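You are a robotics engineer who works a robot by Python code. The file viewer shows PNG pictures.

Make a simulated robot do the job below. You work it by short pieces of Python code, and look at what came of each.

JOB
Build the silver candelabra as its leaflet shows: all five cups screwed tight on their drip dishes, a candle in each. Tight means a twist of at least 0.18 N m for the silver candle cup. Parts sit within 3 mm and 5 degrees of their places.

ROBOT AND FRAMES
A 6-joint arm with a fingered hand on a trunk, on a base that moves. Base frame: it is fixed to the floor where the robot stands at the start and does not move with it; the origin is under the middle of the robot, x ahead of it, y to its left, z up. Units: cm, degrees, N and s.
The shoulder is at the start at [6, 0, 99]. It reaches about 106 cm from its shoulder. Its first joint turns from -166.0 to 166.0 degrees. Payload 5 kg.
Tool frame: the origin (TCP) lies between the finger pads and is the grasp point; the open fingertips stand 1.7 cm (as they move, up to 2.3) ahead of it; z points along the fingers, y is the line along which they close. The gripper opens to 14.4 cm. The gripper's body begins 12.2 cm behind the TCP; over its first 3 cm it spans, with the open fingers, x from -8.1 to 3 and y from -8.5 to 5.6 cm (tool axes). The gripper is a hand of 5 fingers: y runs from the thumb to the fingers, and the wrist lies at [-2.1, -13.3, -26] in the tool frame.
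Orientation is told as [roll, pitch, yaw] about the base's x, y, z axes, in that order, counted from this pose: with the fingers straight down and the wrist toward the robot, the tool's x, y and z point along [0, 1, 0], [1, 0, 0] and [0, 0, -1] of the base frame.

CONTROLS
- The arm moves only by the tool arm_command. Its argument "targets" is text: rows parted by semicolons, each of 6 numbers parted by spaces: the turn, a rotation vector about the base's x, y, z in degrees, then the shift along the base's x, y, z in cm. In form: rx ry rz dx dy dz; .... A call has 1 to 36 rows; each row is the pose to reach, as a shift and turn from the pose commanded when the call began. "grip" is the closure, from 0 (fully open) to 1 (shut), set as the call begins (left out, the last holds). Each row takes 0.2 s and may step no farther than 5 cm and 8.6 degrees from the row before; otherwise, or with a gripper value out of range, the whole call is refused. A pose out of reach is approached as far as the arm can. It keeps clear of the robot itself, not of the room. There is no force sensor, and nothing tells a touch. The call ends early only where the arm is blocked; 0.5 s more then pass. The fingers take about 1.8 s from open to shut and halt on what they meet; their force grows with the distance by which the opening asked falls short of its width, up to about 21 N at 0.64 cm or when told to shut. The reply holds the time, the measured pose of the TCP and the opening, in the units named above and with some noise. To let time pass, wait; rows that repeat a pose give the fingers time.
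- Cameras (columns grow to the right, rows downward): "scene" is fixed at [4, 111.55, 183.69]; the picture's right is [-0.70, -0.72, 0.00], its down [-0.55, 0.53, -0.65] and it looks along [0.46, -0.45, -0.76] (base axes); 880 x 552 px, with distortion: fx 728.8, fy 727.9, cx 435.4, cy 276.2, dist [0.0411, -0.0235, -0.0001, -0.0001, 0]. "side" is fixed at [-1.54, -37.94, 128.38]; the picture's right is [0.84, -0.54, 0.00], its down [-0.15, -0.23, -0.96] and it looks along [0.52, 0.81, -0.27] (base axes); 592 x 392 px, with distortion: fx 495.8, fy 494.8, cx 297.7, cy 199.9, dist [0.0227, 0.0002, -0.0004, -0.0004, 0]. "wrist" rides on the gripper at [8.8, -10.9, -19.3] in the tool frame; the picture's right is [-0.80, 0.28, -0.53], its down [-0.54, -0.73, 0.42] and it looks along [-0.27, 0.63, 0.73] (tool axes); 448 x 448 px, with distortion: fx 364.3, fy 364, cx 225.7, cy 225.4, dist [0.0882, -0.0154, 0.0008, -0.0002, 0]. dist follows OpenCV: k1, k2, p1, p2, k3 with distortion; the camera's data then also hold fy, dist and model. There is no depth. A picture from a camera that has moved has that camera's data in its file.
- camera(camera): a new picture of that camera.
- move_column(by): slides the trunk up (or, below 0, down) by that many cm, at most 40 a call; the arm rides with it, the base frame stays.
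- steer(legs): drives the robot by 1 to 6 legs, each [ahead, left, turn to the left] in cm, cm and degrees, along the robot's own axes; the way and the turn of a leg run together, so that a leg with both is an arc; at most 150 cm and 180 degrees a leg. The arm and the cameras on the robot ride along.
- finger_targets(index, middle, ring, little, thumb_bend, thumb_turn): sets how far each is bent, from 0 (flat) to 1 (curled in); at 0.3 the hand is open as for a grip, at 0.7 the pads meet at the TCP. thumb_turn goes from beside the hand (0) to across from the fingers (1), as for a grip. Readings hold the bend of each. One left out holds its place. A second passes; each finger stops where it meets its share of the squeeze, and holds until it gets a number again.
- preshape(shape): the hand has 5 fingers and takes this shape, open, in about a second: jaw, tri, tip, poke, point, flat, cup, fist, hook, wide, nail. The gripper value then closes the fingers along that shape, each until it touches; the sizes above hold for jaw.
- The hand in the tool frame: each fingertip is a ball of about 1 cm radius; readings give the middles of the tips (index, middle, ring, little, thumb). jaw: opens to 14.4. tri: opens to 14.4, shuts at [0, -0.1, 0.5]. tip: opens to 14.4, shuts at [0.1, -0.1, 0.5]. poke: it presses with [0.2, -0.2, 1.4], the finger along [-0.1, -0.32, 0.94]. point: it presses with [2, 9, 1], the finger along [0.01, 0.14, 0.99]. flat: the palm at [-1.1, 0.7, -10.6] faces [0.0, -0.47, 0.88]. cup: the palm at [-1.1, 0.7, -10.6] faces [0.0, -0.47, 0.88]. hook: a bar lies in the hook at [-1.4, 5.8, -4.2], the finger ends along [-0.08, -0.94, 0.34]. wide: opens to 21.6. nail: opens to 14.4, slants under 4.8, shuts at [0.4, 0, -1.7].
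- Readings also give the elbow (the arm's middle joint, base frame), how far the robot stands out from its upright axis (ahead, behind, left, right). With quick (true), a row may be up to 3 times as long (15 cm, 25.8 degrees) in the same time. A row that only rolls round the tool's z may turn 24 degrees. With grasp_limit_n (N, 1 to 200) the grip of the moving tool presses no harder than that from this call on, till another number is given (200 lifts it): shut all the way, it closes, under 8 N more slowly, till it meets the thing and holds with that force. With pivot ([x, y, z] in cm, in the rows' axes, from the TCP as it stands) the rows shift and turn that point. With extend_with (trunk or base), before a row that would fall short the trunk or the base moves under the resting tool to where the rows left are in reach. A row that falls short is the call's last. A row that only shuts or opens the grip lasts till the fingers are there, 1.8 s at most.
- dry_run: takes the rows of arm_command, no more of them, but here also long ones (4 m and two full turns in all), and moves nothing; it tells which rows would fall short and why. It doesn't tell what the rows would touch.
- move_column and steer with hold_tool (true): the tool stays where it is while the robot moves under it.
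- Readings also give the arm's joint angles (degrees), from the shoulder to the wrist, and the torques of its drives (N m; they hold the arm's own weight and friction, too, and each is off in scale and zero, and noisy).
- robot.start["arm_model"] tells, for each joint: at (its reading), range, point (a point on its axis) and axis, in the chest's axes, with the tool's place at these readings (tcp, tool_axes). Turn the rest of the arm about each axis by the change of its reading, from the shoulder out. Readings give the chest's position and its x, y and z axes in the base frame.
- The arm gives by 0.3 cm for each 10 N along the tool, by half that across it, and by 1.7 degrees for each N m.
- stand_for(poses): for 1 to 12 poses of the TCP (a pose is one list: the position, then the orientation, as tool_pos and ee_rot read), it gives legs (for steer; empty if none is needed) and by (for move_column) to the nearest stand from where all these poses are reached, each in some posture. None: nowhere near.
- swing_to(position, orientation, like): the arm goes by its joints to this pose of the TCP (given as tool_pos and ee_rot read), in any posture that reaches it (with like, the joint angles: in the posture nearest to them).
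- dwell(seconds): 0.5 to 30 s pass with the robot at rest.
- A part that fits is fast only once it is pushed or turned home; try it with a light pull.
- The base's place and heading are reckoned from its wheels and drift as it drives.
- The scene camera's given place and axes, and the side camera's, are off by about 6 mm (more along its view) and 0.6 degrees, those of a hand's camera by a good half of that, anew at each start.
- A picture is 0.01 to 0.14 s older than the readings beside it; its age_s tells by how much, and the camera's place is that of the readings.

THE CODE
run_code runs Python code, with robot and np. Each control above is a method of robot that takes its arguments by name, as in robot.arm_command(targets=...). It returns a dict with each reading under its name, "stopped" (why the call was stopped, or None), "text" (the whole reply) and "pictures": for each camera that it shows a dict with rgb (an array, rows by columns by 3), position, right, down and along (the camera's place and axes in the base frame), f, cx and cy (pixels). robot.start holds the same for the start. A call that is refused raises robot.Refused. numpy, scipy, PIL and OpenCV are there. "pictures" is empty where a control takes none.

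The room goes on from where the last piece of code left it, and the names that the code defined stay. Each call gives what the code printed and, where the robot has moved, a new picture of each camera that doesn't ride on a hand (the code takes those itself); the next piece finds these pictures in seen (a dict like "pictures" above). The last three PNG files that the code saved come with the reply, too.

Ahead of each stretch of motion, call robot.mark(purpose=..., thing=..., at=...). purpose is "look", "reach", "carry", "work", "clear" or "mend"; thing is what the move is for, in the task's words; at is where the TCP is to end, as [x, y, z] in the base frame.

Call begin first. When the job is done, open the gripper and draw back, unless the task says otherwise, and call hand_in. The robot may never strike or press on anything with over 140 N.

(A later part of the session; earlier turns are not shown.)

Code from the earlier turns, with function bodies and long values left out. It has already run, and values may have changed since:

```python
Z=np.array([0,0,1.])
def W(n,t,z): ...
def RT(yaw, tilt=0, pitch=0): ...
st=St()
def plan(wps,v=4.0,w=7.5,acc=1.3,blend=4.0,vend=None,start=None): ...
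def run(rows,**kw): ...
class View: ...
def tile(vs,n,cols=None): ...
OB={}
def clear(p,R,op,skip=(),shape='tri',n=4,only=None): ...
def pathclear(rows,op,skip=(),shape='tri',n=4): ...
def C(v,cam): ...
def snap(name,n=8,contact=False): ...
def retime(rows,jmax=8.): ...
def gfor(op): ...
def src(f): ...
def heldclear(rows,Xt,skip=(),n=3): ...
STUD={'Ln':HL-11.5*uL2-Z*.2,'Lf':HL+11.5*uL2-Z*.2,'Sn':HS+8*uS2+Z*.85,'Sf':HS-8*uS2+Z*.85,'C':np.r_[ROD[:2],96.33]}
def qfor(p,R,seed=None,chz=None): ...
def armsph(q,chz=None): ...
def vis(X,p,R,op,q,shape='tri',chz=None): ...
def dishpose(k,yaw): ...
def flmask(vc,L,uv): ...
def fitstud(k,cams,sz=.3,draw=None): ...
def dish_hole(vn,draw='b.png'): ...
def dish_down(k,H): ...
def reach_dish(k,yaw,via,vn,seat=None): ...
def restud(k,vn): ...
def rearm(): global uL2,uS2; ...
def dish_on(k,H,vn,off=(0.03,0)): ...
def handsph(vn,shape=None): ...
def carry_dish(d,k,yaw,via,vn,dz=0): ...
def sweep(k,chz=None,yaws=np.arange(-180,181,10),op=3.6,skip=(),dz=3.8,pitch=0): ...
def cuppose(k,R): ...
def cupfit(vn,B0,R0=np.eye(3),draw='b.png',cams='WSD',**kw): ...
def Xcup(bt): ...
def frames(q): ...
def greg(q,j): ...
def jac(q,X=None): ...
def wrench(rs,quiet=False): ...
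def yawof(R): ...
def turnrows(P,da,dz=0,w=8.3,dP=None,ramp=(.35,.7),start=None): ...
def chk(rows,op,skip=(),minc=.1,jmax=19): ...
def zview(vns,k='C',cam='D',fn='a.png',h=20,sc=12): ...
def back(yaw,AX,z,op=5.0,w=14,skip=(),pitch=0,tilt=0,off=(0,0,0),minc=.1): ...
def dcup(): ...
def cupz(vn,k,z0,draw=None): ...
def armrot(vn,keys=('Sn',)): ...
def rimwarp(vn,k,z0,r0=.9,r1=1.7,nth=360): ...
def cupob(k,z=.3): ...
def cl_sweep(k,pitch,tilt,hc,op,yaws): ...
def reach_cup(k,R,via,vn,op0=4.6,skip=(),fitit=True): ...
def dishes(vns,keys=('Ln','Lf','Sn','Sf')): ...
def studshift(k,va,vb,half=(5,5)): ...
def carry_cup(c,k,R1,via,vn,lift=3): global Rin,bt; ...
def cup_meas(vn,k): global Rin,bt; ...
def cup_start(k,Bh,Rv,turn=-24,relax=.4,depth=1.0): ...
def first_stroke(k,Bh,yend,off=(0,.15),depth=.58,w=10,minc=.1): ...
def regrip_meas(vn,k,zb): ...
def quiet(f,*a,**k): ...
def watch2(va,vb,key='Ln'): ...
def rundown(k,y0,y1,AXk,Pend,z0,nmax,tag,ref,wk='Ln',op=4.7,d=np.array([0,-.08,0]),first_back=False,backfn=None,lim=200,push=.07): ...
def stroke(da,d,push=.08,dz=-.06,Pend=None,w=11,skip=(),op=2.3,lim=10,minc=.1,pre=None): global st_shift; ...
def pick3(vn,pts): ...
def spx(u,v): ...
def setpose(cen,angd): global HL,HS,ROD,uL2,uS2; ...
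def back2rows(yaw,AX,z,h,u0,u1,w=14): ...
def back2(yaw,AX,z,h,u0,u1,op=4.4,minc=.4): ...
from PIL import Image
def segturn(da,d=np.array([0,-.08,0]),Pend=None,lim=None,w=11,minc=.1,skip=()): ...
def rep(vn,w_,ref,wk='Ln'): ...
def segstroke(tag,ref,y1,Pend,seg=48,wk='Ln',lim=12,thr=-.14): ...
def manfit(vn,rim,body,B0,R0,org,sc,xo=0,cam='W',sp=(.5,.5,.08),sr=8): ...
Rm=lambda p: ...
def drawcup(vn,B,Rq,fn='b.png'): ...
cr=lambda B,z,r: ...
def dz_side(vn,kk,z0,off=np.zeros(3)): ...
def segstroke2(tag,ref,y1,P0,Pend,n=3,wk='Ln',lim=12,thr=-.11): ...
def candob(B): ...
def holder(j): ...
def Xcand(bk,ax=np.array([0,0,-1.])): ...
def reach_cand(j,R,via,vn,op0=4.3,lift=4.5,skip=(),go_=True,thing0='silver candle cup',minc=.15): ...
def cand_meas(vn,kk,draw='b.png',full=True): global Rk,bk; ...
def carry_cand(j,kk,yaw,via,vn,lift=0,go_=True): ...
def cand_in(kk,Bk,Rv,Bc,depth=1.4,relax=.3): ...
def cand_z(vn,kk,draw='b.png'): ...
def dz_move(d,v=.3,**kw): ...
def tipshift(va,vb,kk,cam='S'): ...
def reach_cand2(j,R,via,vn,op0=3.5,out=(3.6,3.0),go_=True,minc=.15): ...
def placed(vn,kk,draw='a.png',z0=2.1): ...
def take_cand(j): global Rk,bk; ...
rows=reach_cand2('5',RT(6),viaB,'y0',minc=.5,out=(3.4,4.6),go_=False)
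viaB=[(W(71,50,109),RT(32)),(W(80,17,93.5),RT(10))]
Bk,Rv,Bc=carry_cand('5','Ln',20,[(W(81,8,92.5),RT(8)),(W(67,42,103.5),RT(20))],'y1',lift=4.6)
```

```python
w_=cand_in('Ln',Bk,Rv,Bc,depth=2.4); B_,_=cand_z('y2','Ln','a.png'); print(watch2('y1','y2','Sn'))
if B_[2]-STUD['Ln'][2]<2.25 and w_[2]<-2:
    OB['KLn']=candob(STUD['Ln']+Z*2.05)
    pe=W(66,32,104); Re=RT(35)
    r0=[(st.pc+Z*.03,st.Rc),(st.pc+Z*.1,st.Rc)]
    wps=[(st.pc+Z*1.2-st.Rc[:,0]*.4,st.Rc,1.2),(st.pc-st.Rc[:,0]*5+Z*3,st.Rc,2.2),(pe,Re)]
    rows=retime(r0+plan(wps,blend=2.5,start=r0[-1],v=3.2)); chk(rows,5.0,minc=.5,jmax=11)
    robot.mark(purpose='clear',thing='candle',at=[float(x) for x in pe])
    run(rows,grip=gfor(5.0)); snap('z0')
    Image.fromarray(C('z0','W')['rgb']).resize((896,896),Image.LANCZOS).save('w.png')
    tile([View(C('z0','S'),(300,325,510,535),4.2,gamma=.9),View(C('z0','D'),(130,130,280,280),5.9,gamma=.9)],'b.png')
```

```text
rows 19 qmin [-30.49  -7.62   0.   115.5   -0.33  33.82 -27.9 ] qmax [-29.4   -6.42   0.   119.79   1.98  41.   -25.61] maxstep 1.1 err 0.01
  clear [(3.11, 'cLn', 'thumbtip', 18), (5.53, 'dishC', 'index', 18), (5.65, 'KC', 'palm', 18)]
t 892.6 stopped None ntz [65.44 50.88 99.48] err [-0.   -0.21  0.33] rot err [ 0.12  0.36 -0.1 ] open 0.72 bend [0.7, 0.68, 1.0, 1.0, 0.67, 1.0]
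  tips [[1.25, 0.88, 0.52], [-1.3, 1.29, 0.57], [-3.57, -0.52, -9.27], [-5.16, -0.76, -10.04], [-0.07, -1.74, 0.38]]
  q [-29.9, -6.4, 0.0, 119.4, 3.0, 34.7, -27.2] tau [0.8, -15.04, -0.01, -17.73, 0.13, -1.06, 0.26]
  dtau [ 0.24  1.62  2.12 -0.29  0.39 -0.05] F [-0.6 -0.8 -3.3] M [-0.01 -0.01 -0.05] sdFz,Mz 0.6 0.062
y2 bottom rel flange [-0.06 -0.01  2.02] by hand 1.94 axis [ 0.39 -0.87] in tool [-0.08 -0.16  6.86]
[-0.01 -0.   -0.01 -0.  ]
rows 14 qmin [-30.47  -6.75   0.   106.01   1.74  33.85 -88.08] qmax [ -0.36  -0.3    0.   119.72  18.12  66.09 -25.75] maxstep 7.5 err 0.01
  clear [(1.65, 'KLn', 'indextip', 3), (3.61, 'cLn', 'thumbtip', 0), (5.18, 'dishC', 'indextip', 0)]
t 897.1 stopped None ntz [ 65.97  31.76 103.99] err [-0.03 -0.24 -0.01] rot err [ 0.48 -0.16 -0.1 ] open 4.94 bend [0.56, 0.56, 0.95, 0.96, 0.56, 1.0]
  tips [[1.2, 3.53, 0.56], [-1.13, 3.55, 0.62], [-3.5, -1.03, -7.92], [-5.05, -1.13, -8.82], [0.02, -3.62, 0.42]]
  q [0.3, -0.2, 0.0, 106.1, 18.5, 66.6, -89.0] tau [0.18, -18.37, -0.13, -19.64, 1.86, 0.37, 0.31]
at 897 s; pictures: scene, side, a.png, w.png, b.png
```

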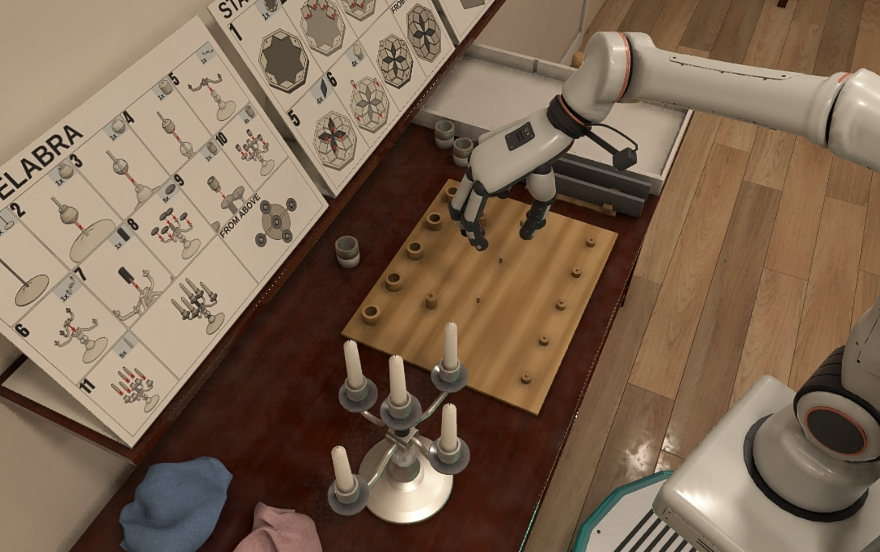

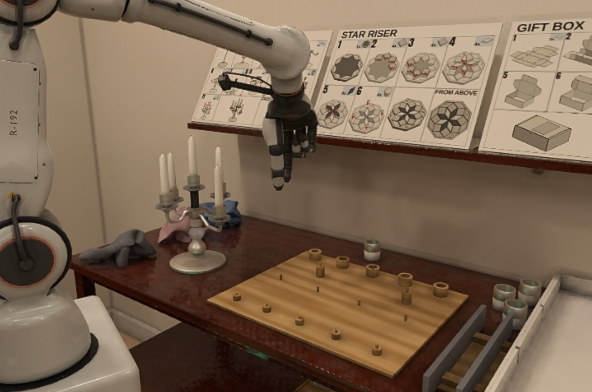

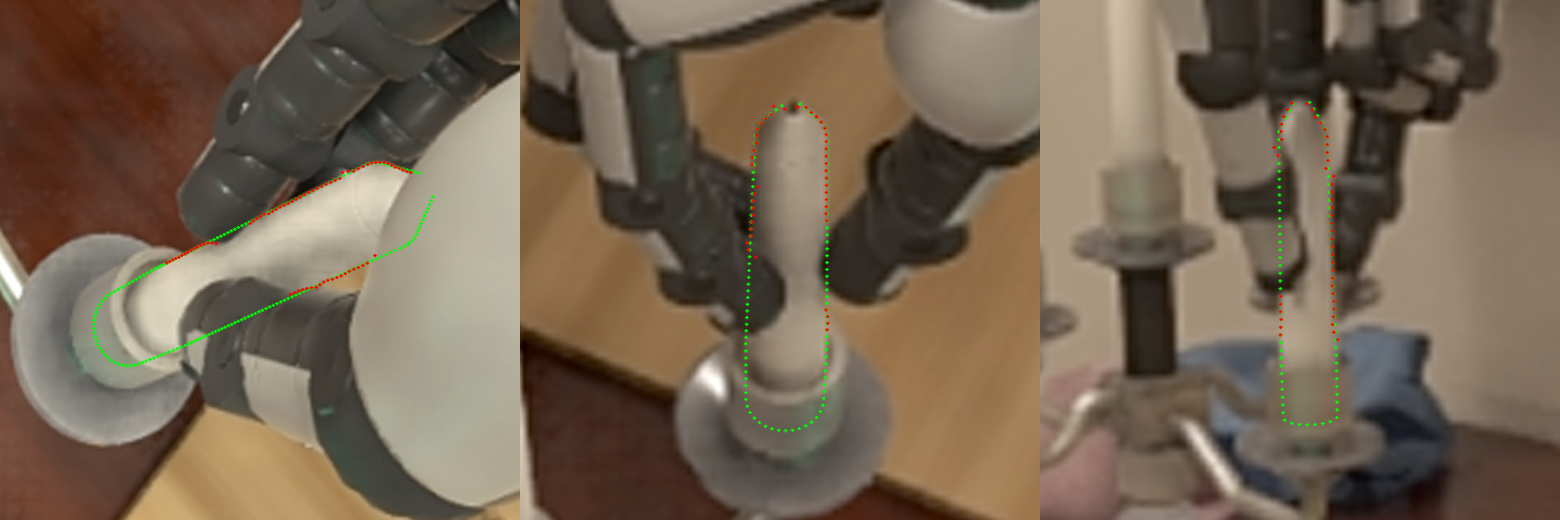

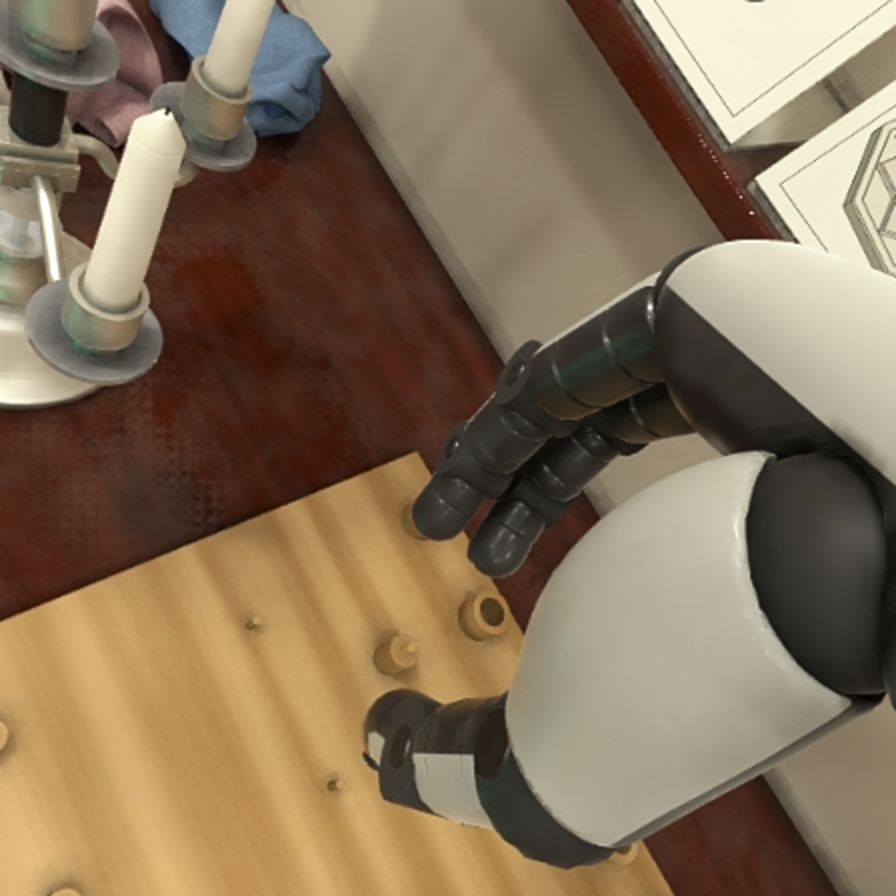

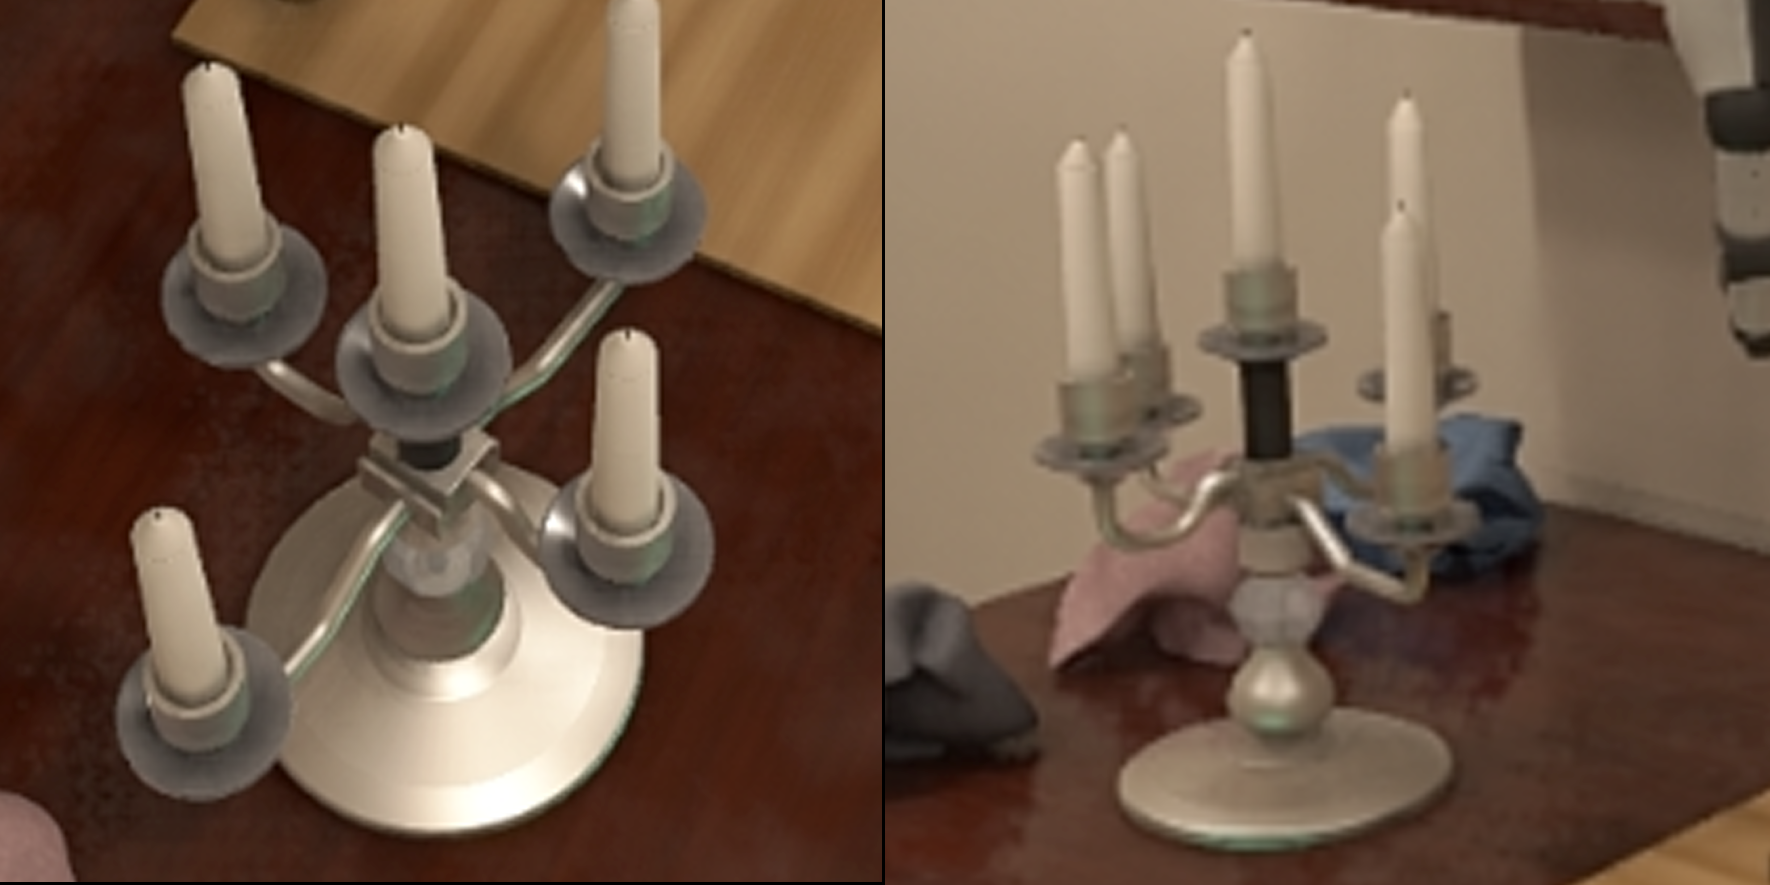

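```python
for kk in STUD: placed('z0',kk,draw=None)
# logged twist readings near each cup
for kk in STUD:
    o=[]
    for r in st.log:
        p=np.array(r['tool_pos']) if 'tool_pos' in r else None
        if p is None or r['time']>796 or r['opening']>2.7 or r.get('shape')!='tri': continue
        if np.linalg.norm((p-STUD[kk])[:2])<3.2 and 3.2<p[2]-STUD[kk][2]<4.3:
            try: o.append((r['time'],round(wrench([r],True)[5],2)))
            except Exception as e: pass
    print(kk,[(t,float(m)) for t,m in o[-7:]])
s0=robot.start['pictures']
a0=s0['scene']['rgb']; a1=np.array(C('z0','S')['rgb']).astype(np.uint8)
Image.fromarray(np.vstack([a0,a1])).save('a.png')
print(C('z0','S')['position'], s0['scene']['position'])
```

```text
Ln bottom rel flange [-0.13 -0.09  2.12] axis [ 0.44 -0.07]
Lf bottom rel flange [ 0.05 -0.04  2.06] axis [0.08 0.14]
Sn bottom rel flange [-0.02  0.04  2.06] axis [ 0.34 -0.14]
Sf bottom rel flange [ 0.04 -0.14  2.06] axis [-0.52  0.9 ]
C bottom rel flange [ 0.05 -0.02  1.95] axis [ 0.23 -0.1 ]
Ln [(384.9, -0.02), (397.3, -0.05), (409.4, 0.02), (421.7, -0.06), (433.8, -0.01), (446.0, -0.3), (446.6, -0.26)]
Lf [(513.4, 0.0), (524.3, 0.02), (534.7, -0.03), (545.3, 0.02), (555.1, -0.22), (556.6, -0.29), (557.1, -0.37)]
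Sn [(779.1, 0.04), (784.6, 0.01), (786.1, 0.01), (787.6, -0.11), (793.1, -0.25), (794.3, -0.32), (794.8, -0.32)]
Sf [(650.3, -0.04), (658.8, -0.02), (660.5, -0.07), (662.0, 0.02), (663.5, -0.07), (672.1, -0.14), (673.1, -0.37)]
C [(332.7, -0.01), (344.3, -0.23), (346.0, -0.25), (346.5, -0.24), (347.0, -0.28), (347.5, -0.24), (354.5, -0.26)]
[  3.36 112.04 184.21] [  4.   111.55 183.69]
at 897 s; pictures: a.png
```

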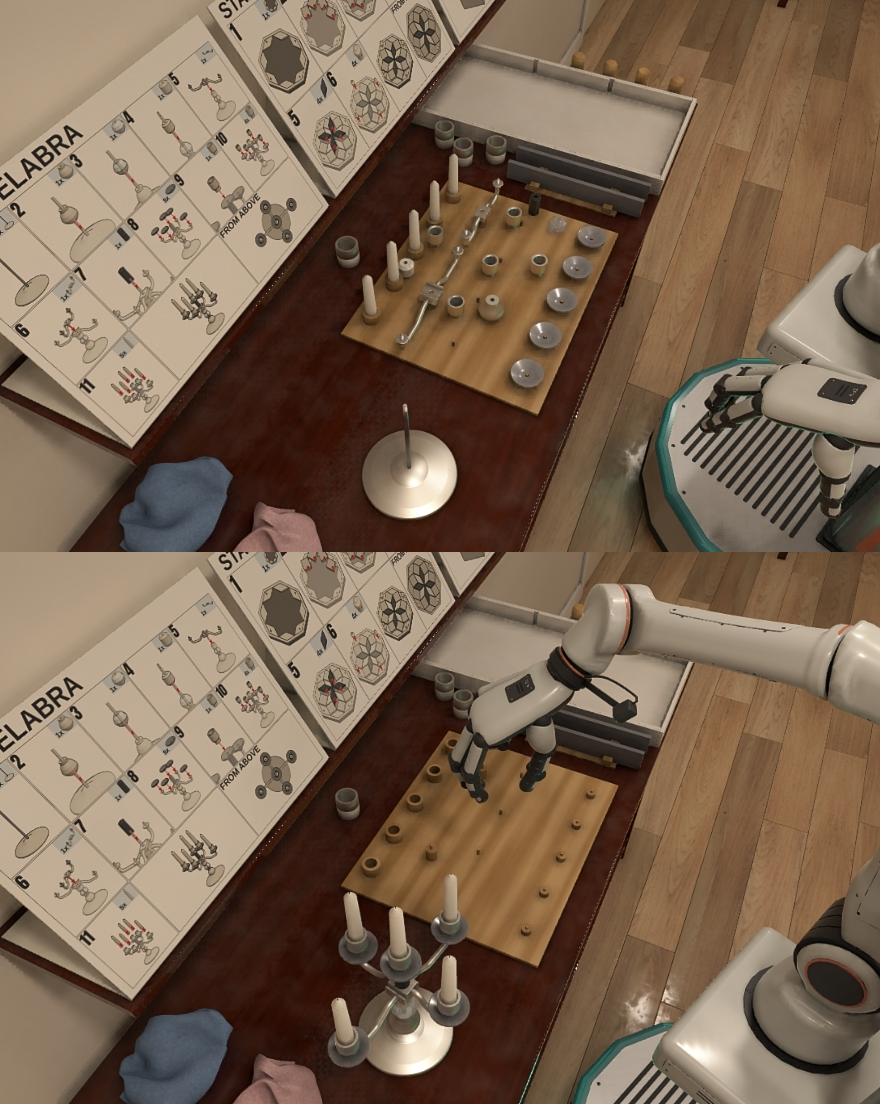

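Request:
hand_in()

```text
Handed in.
```

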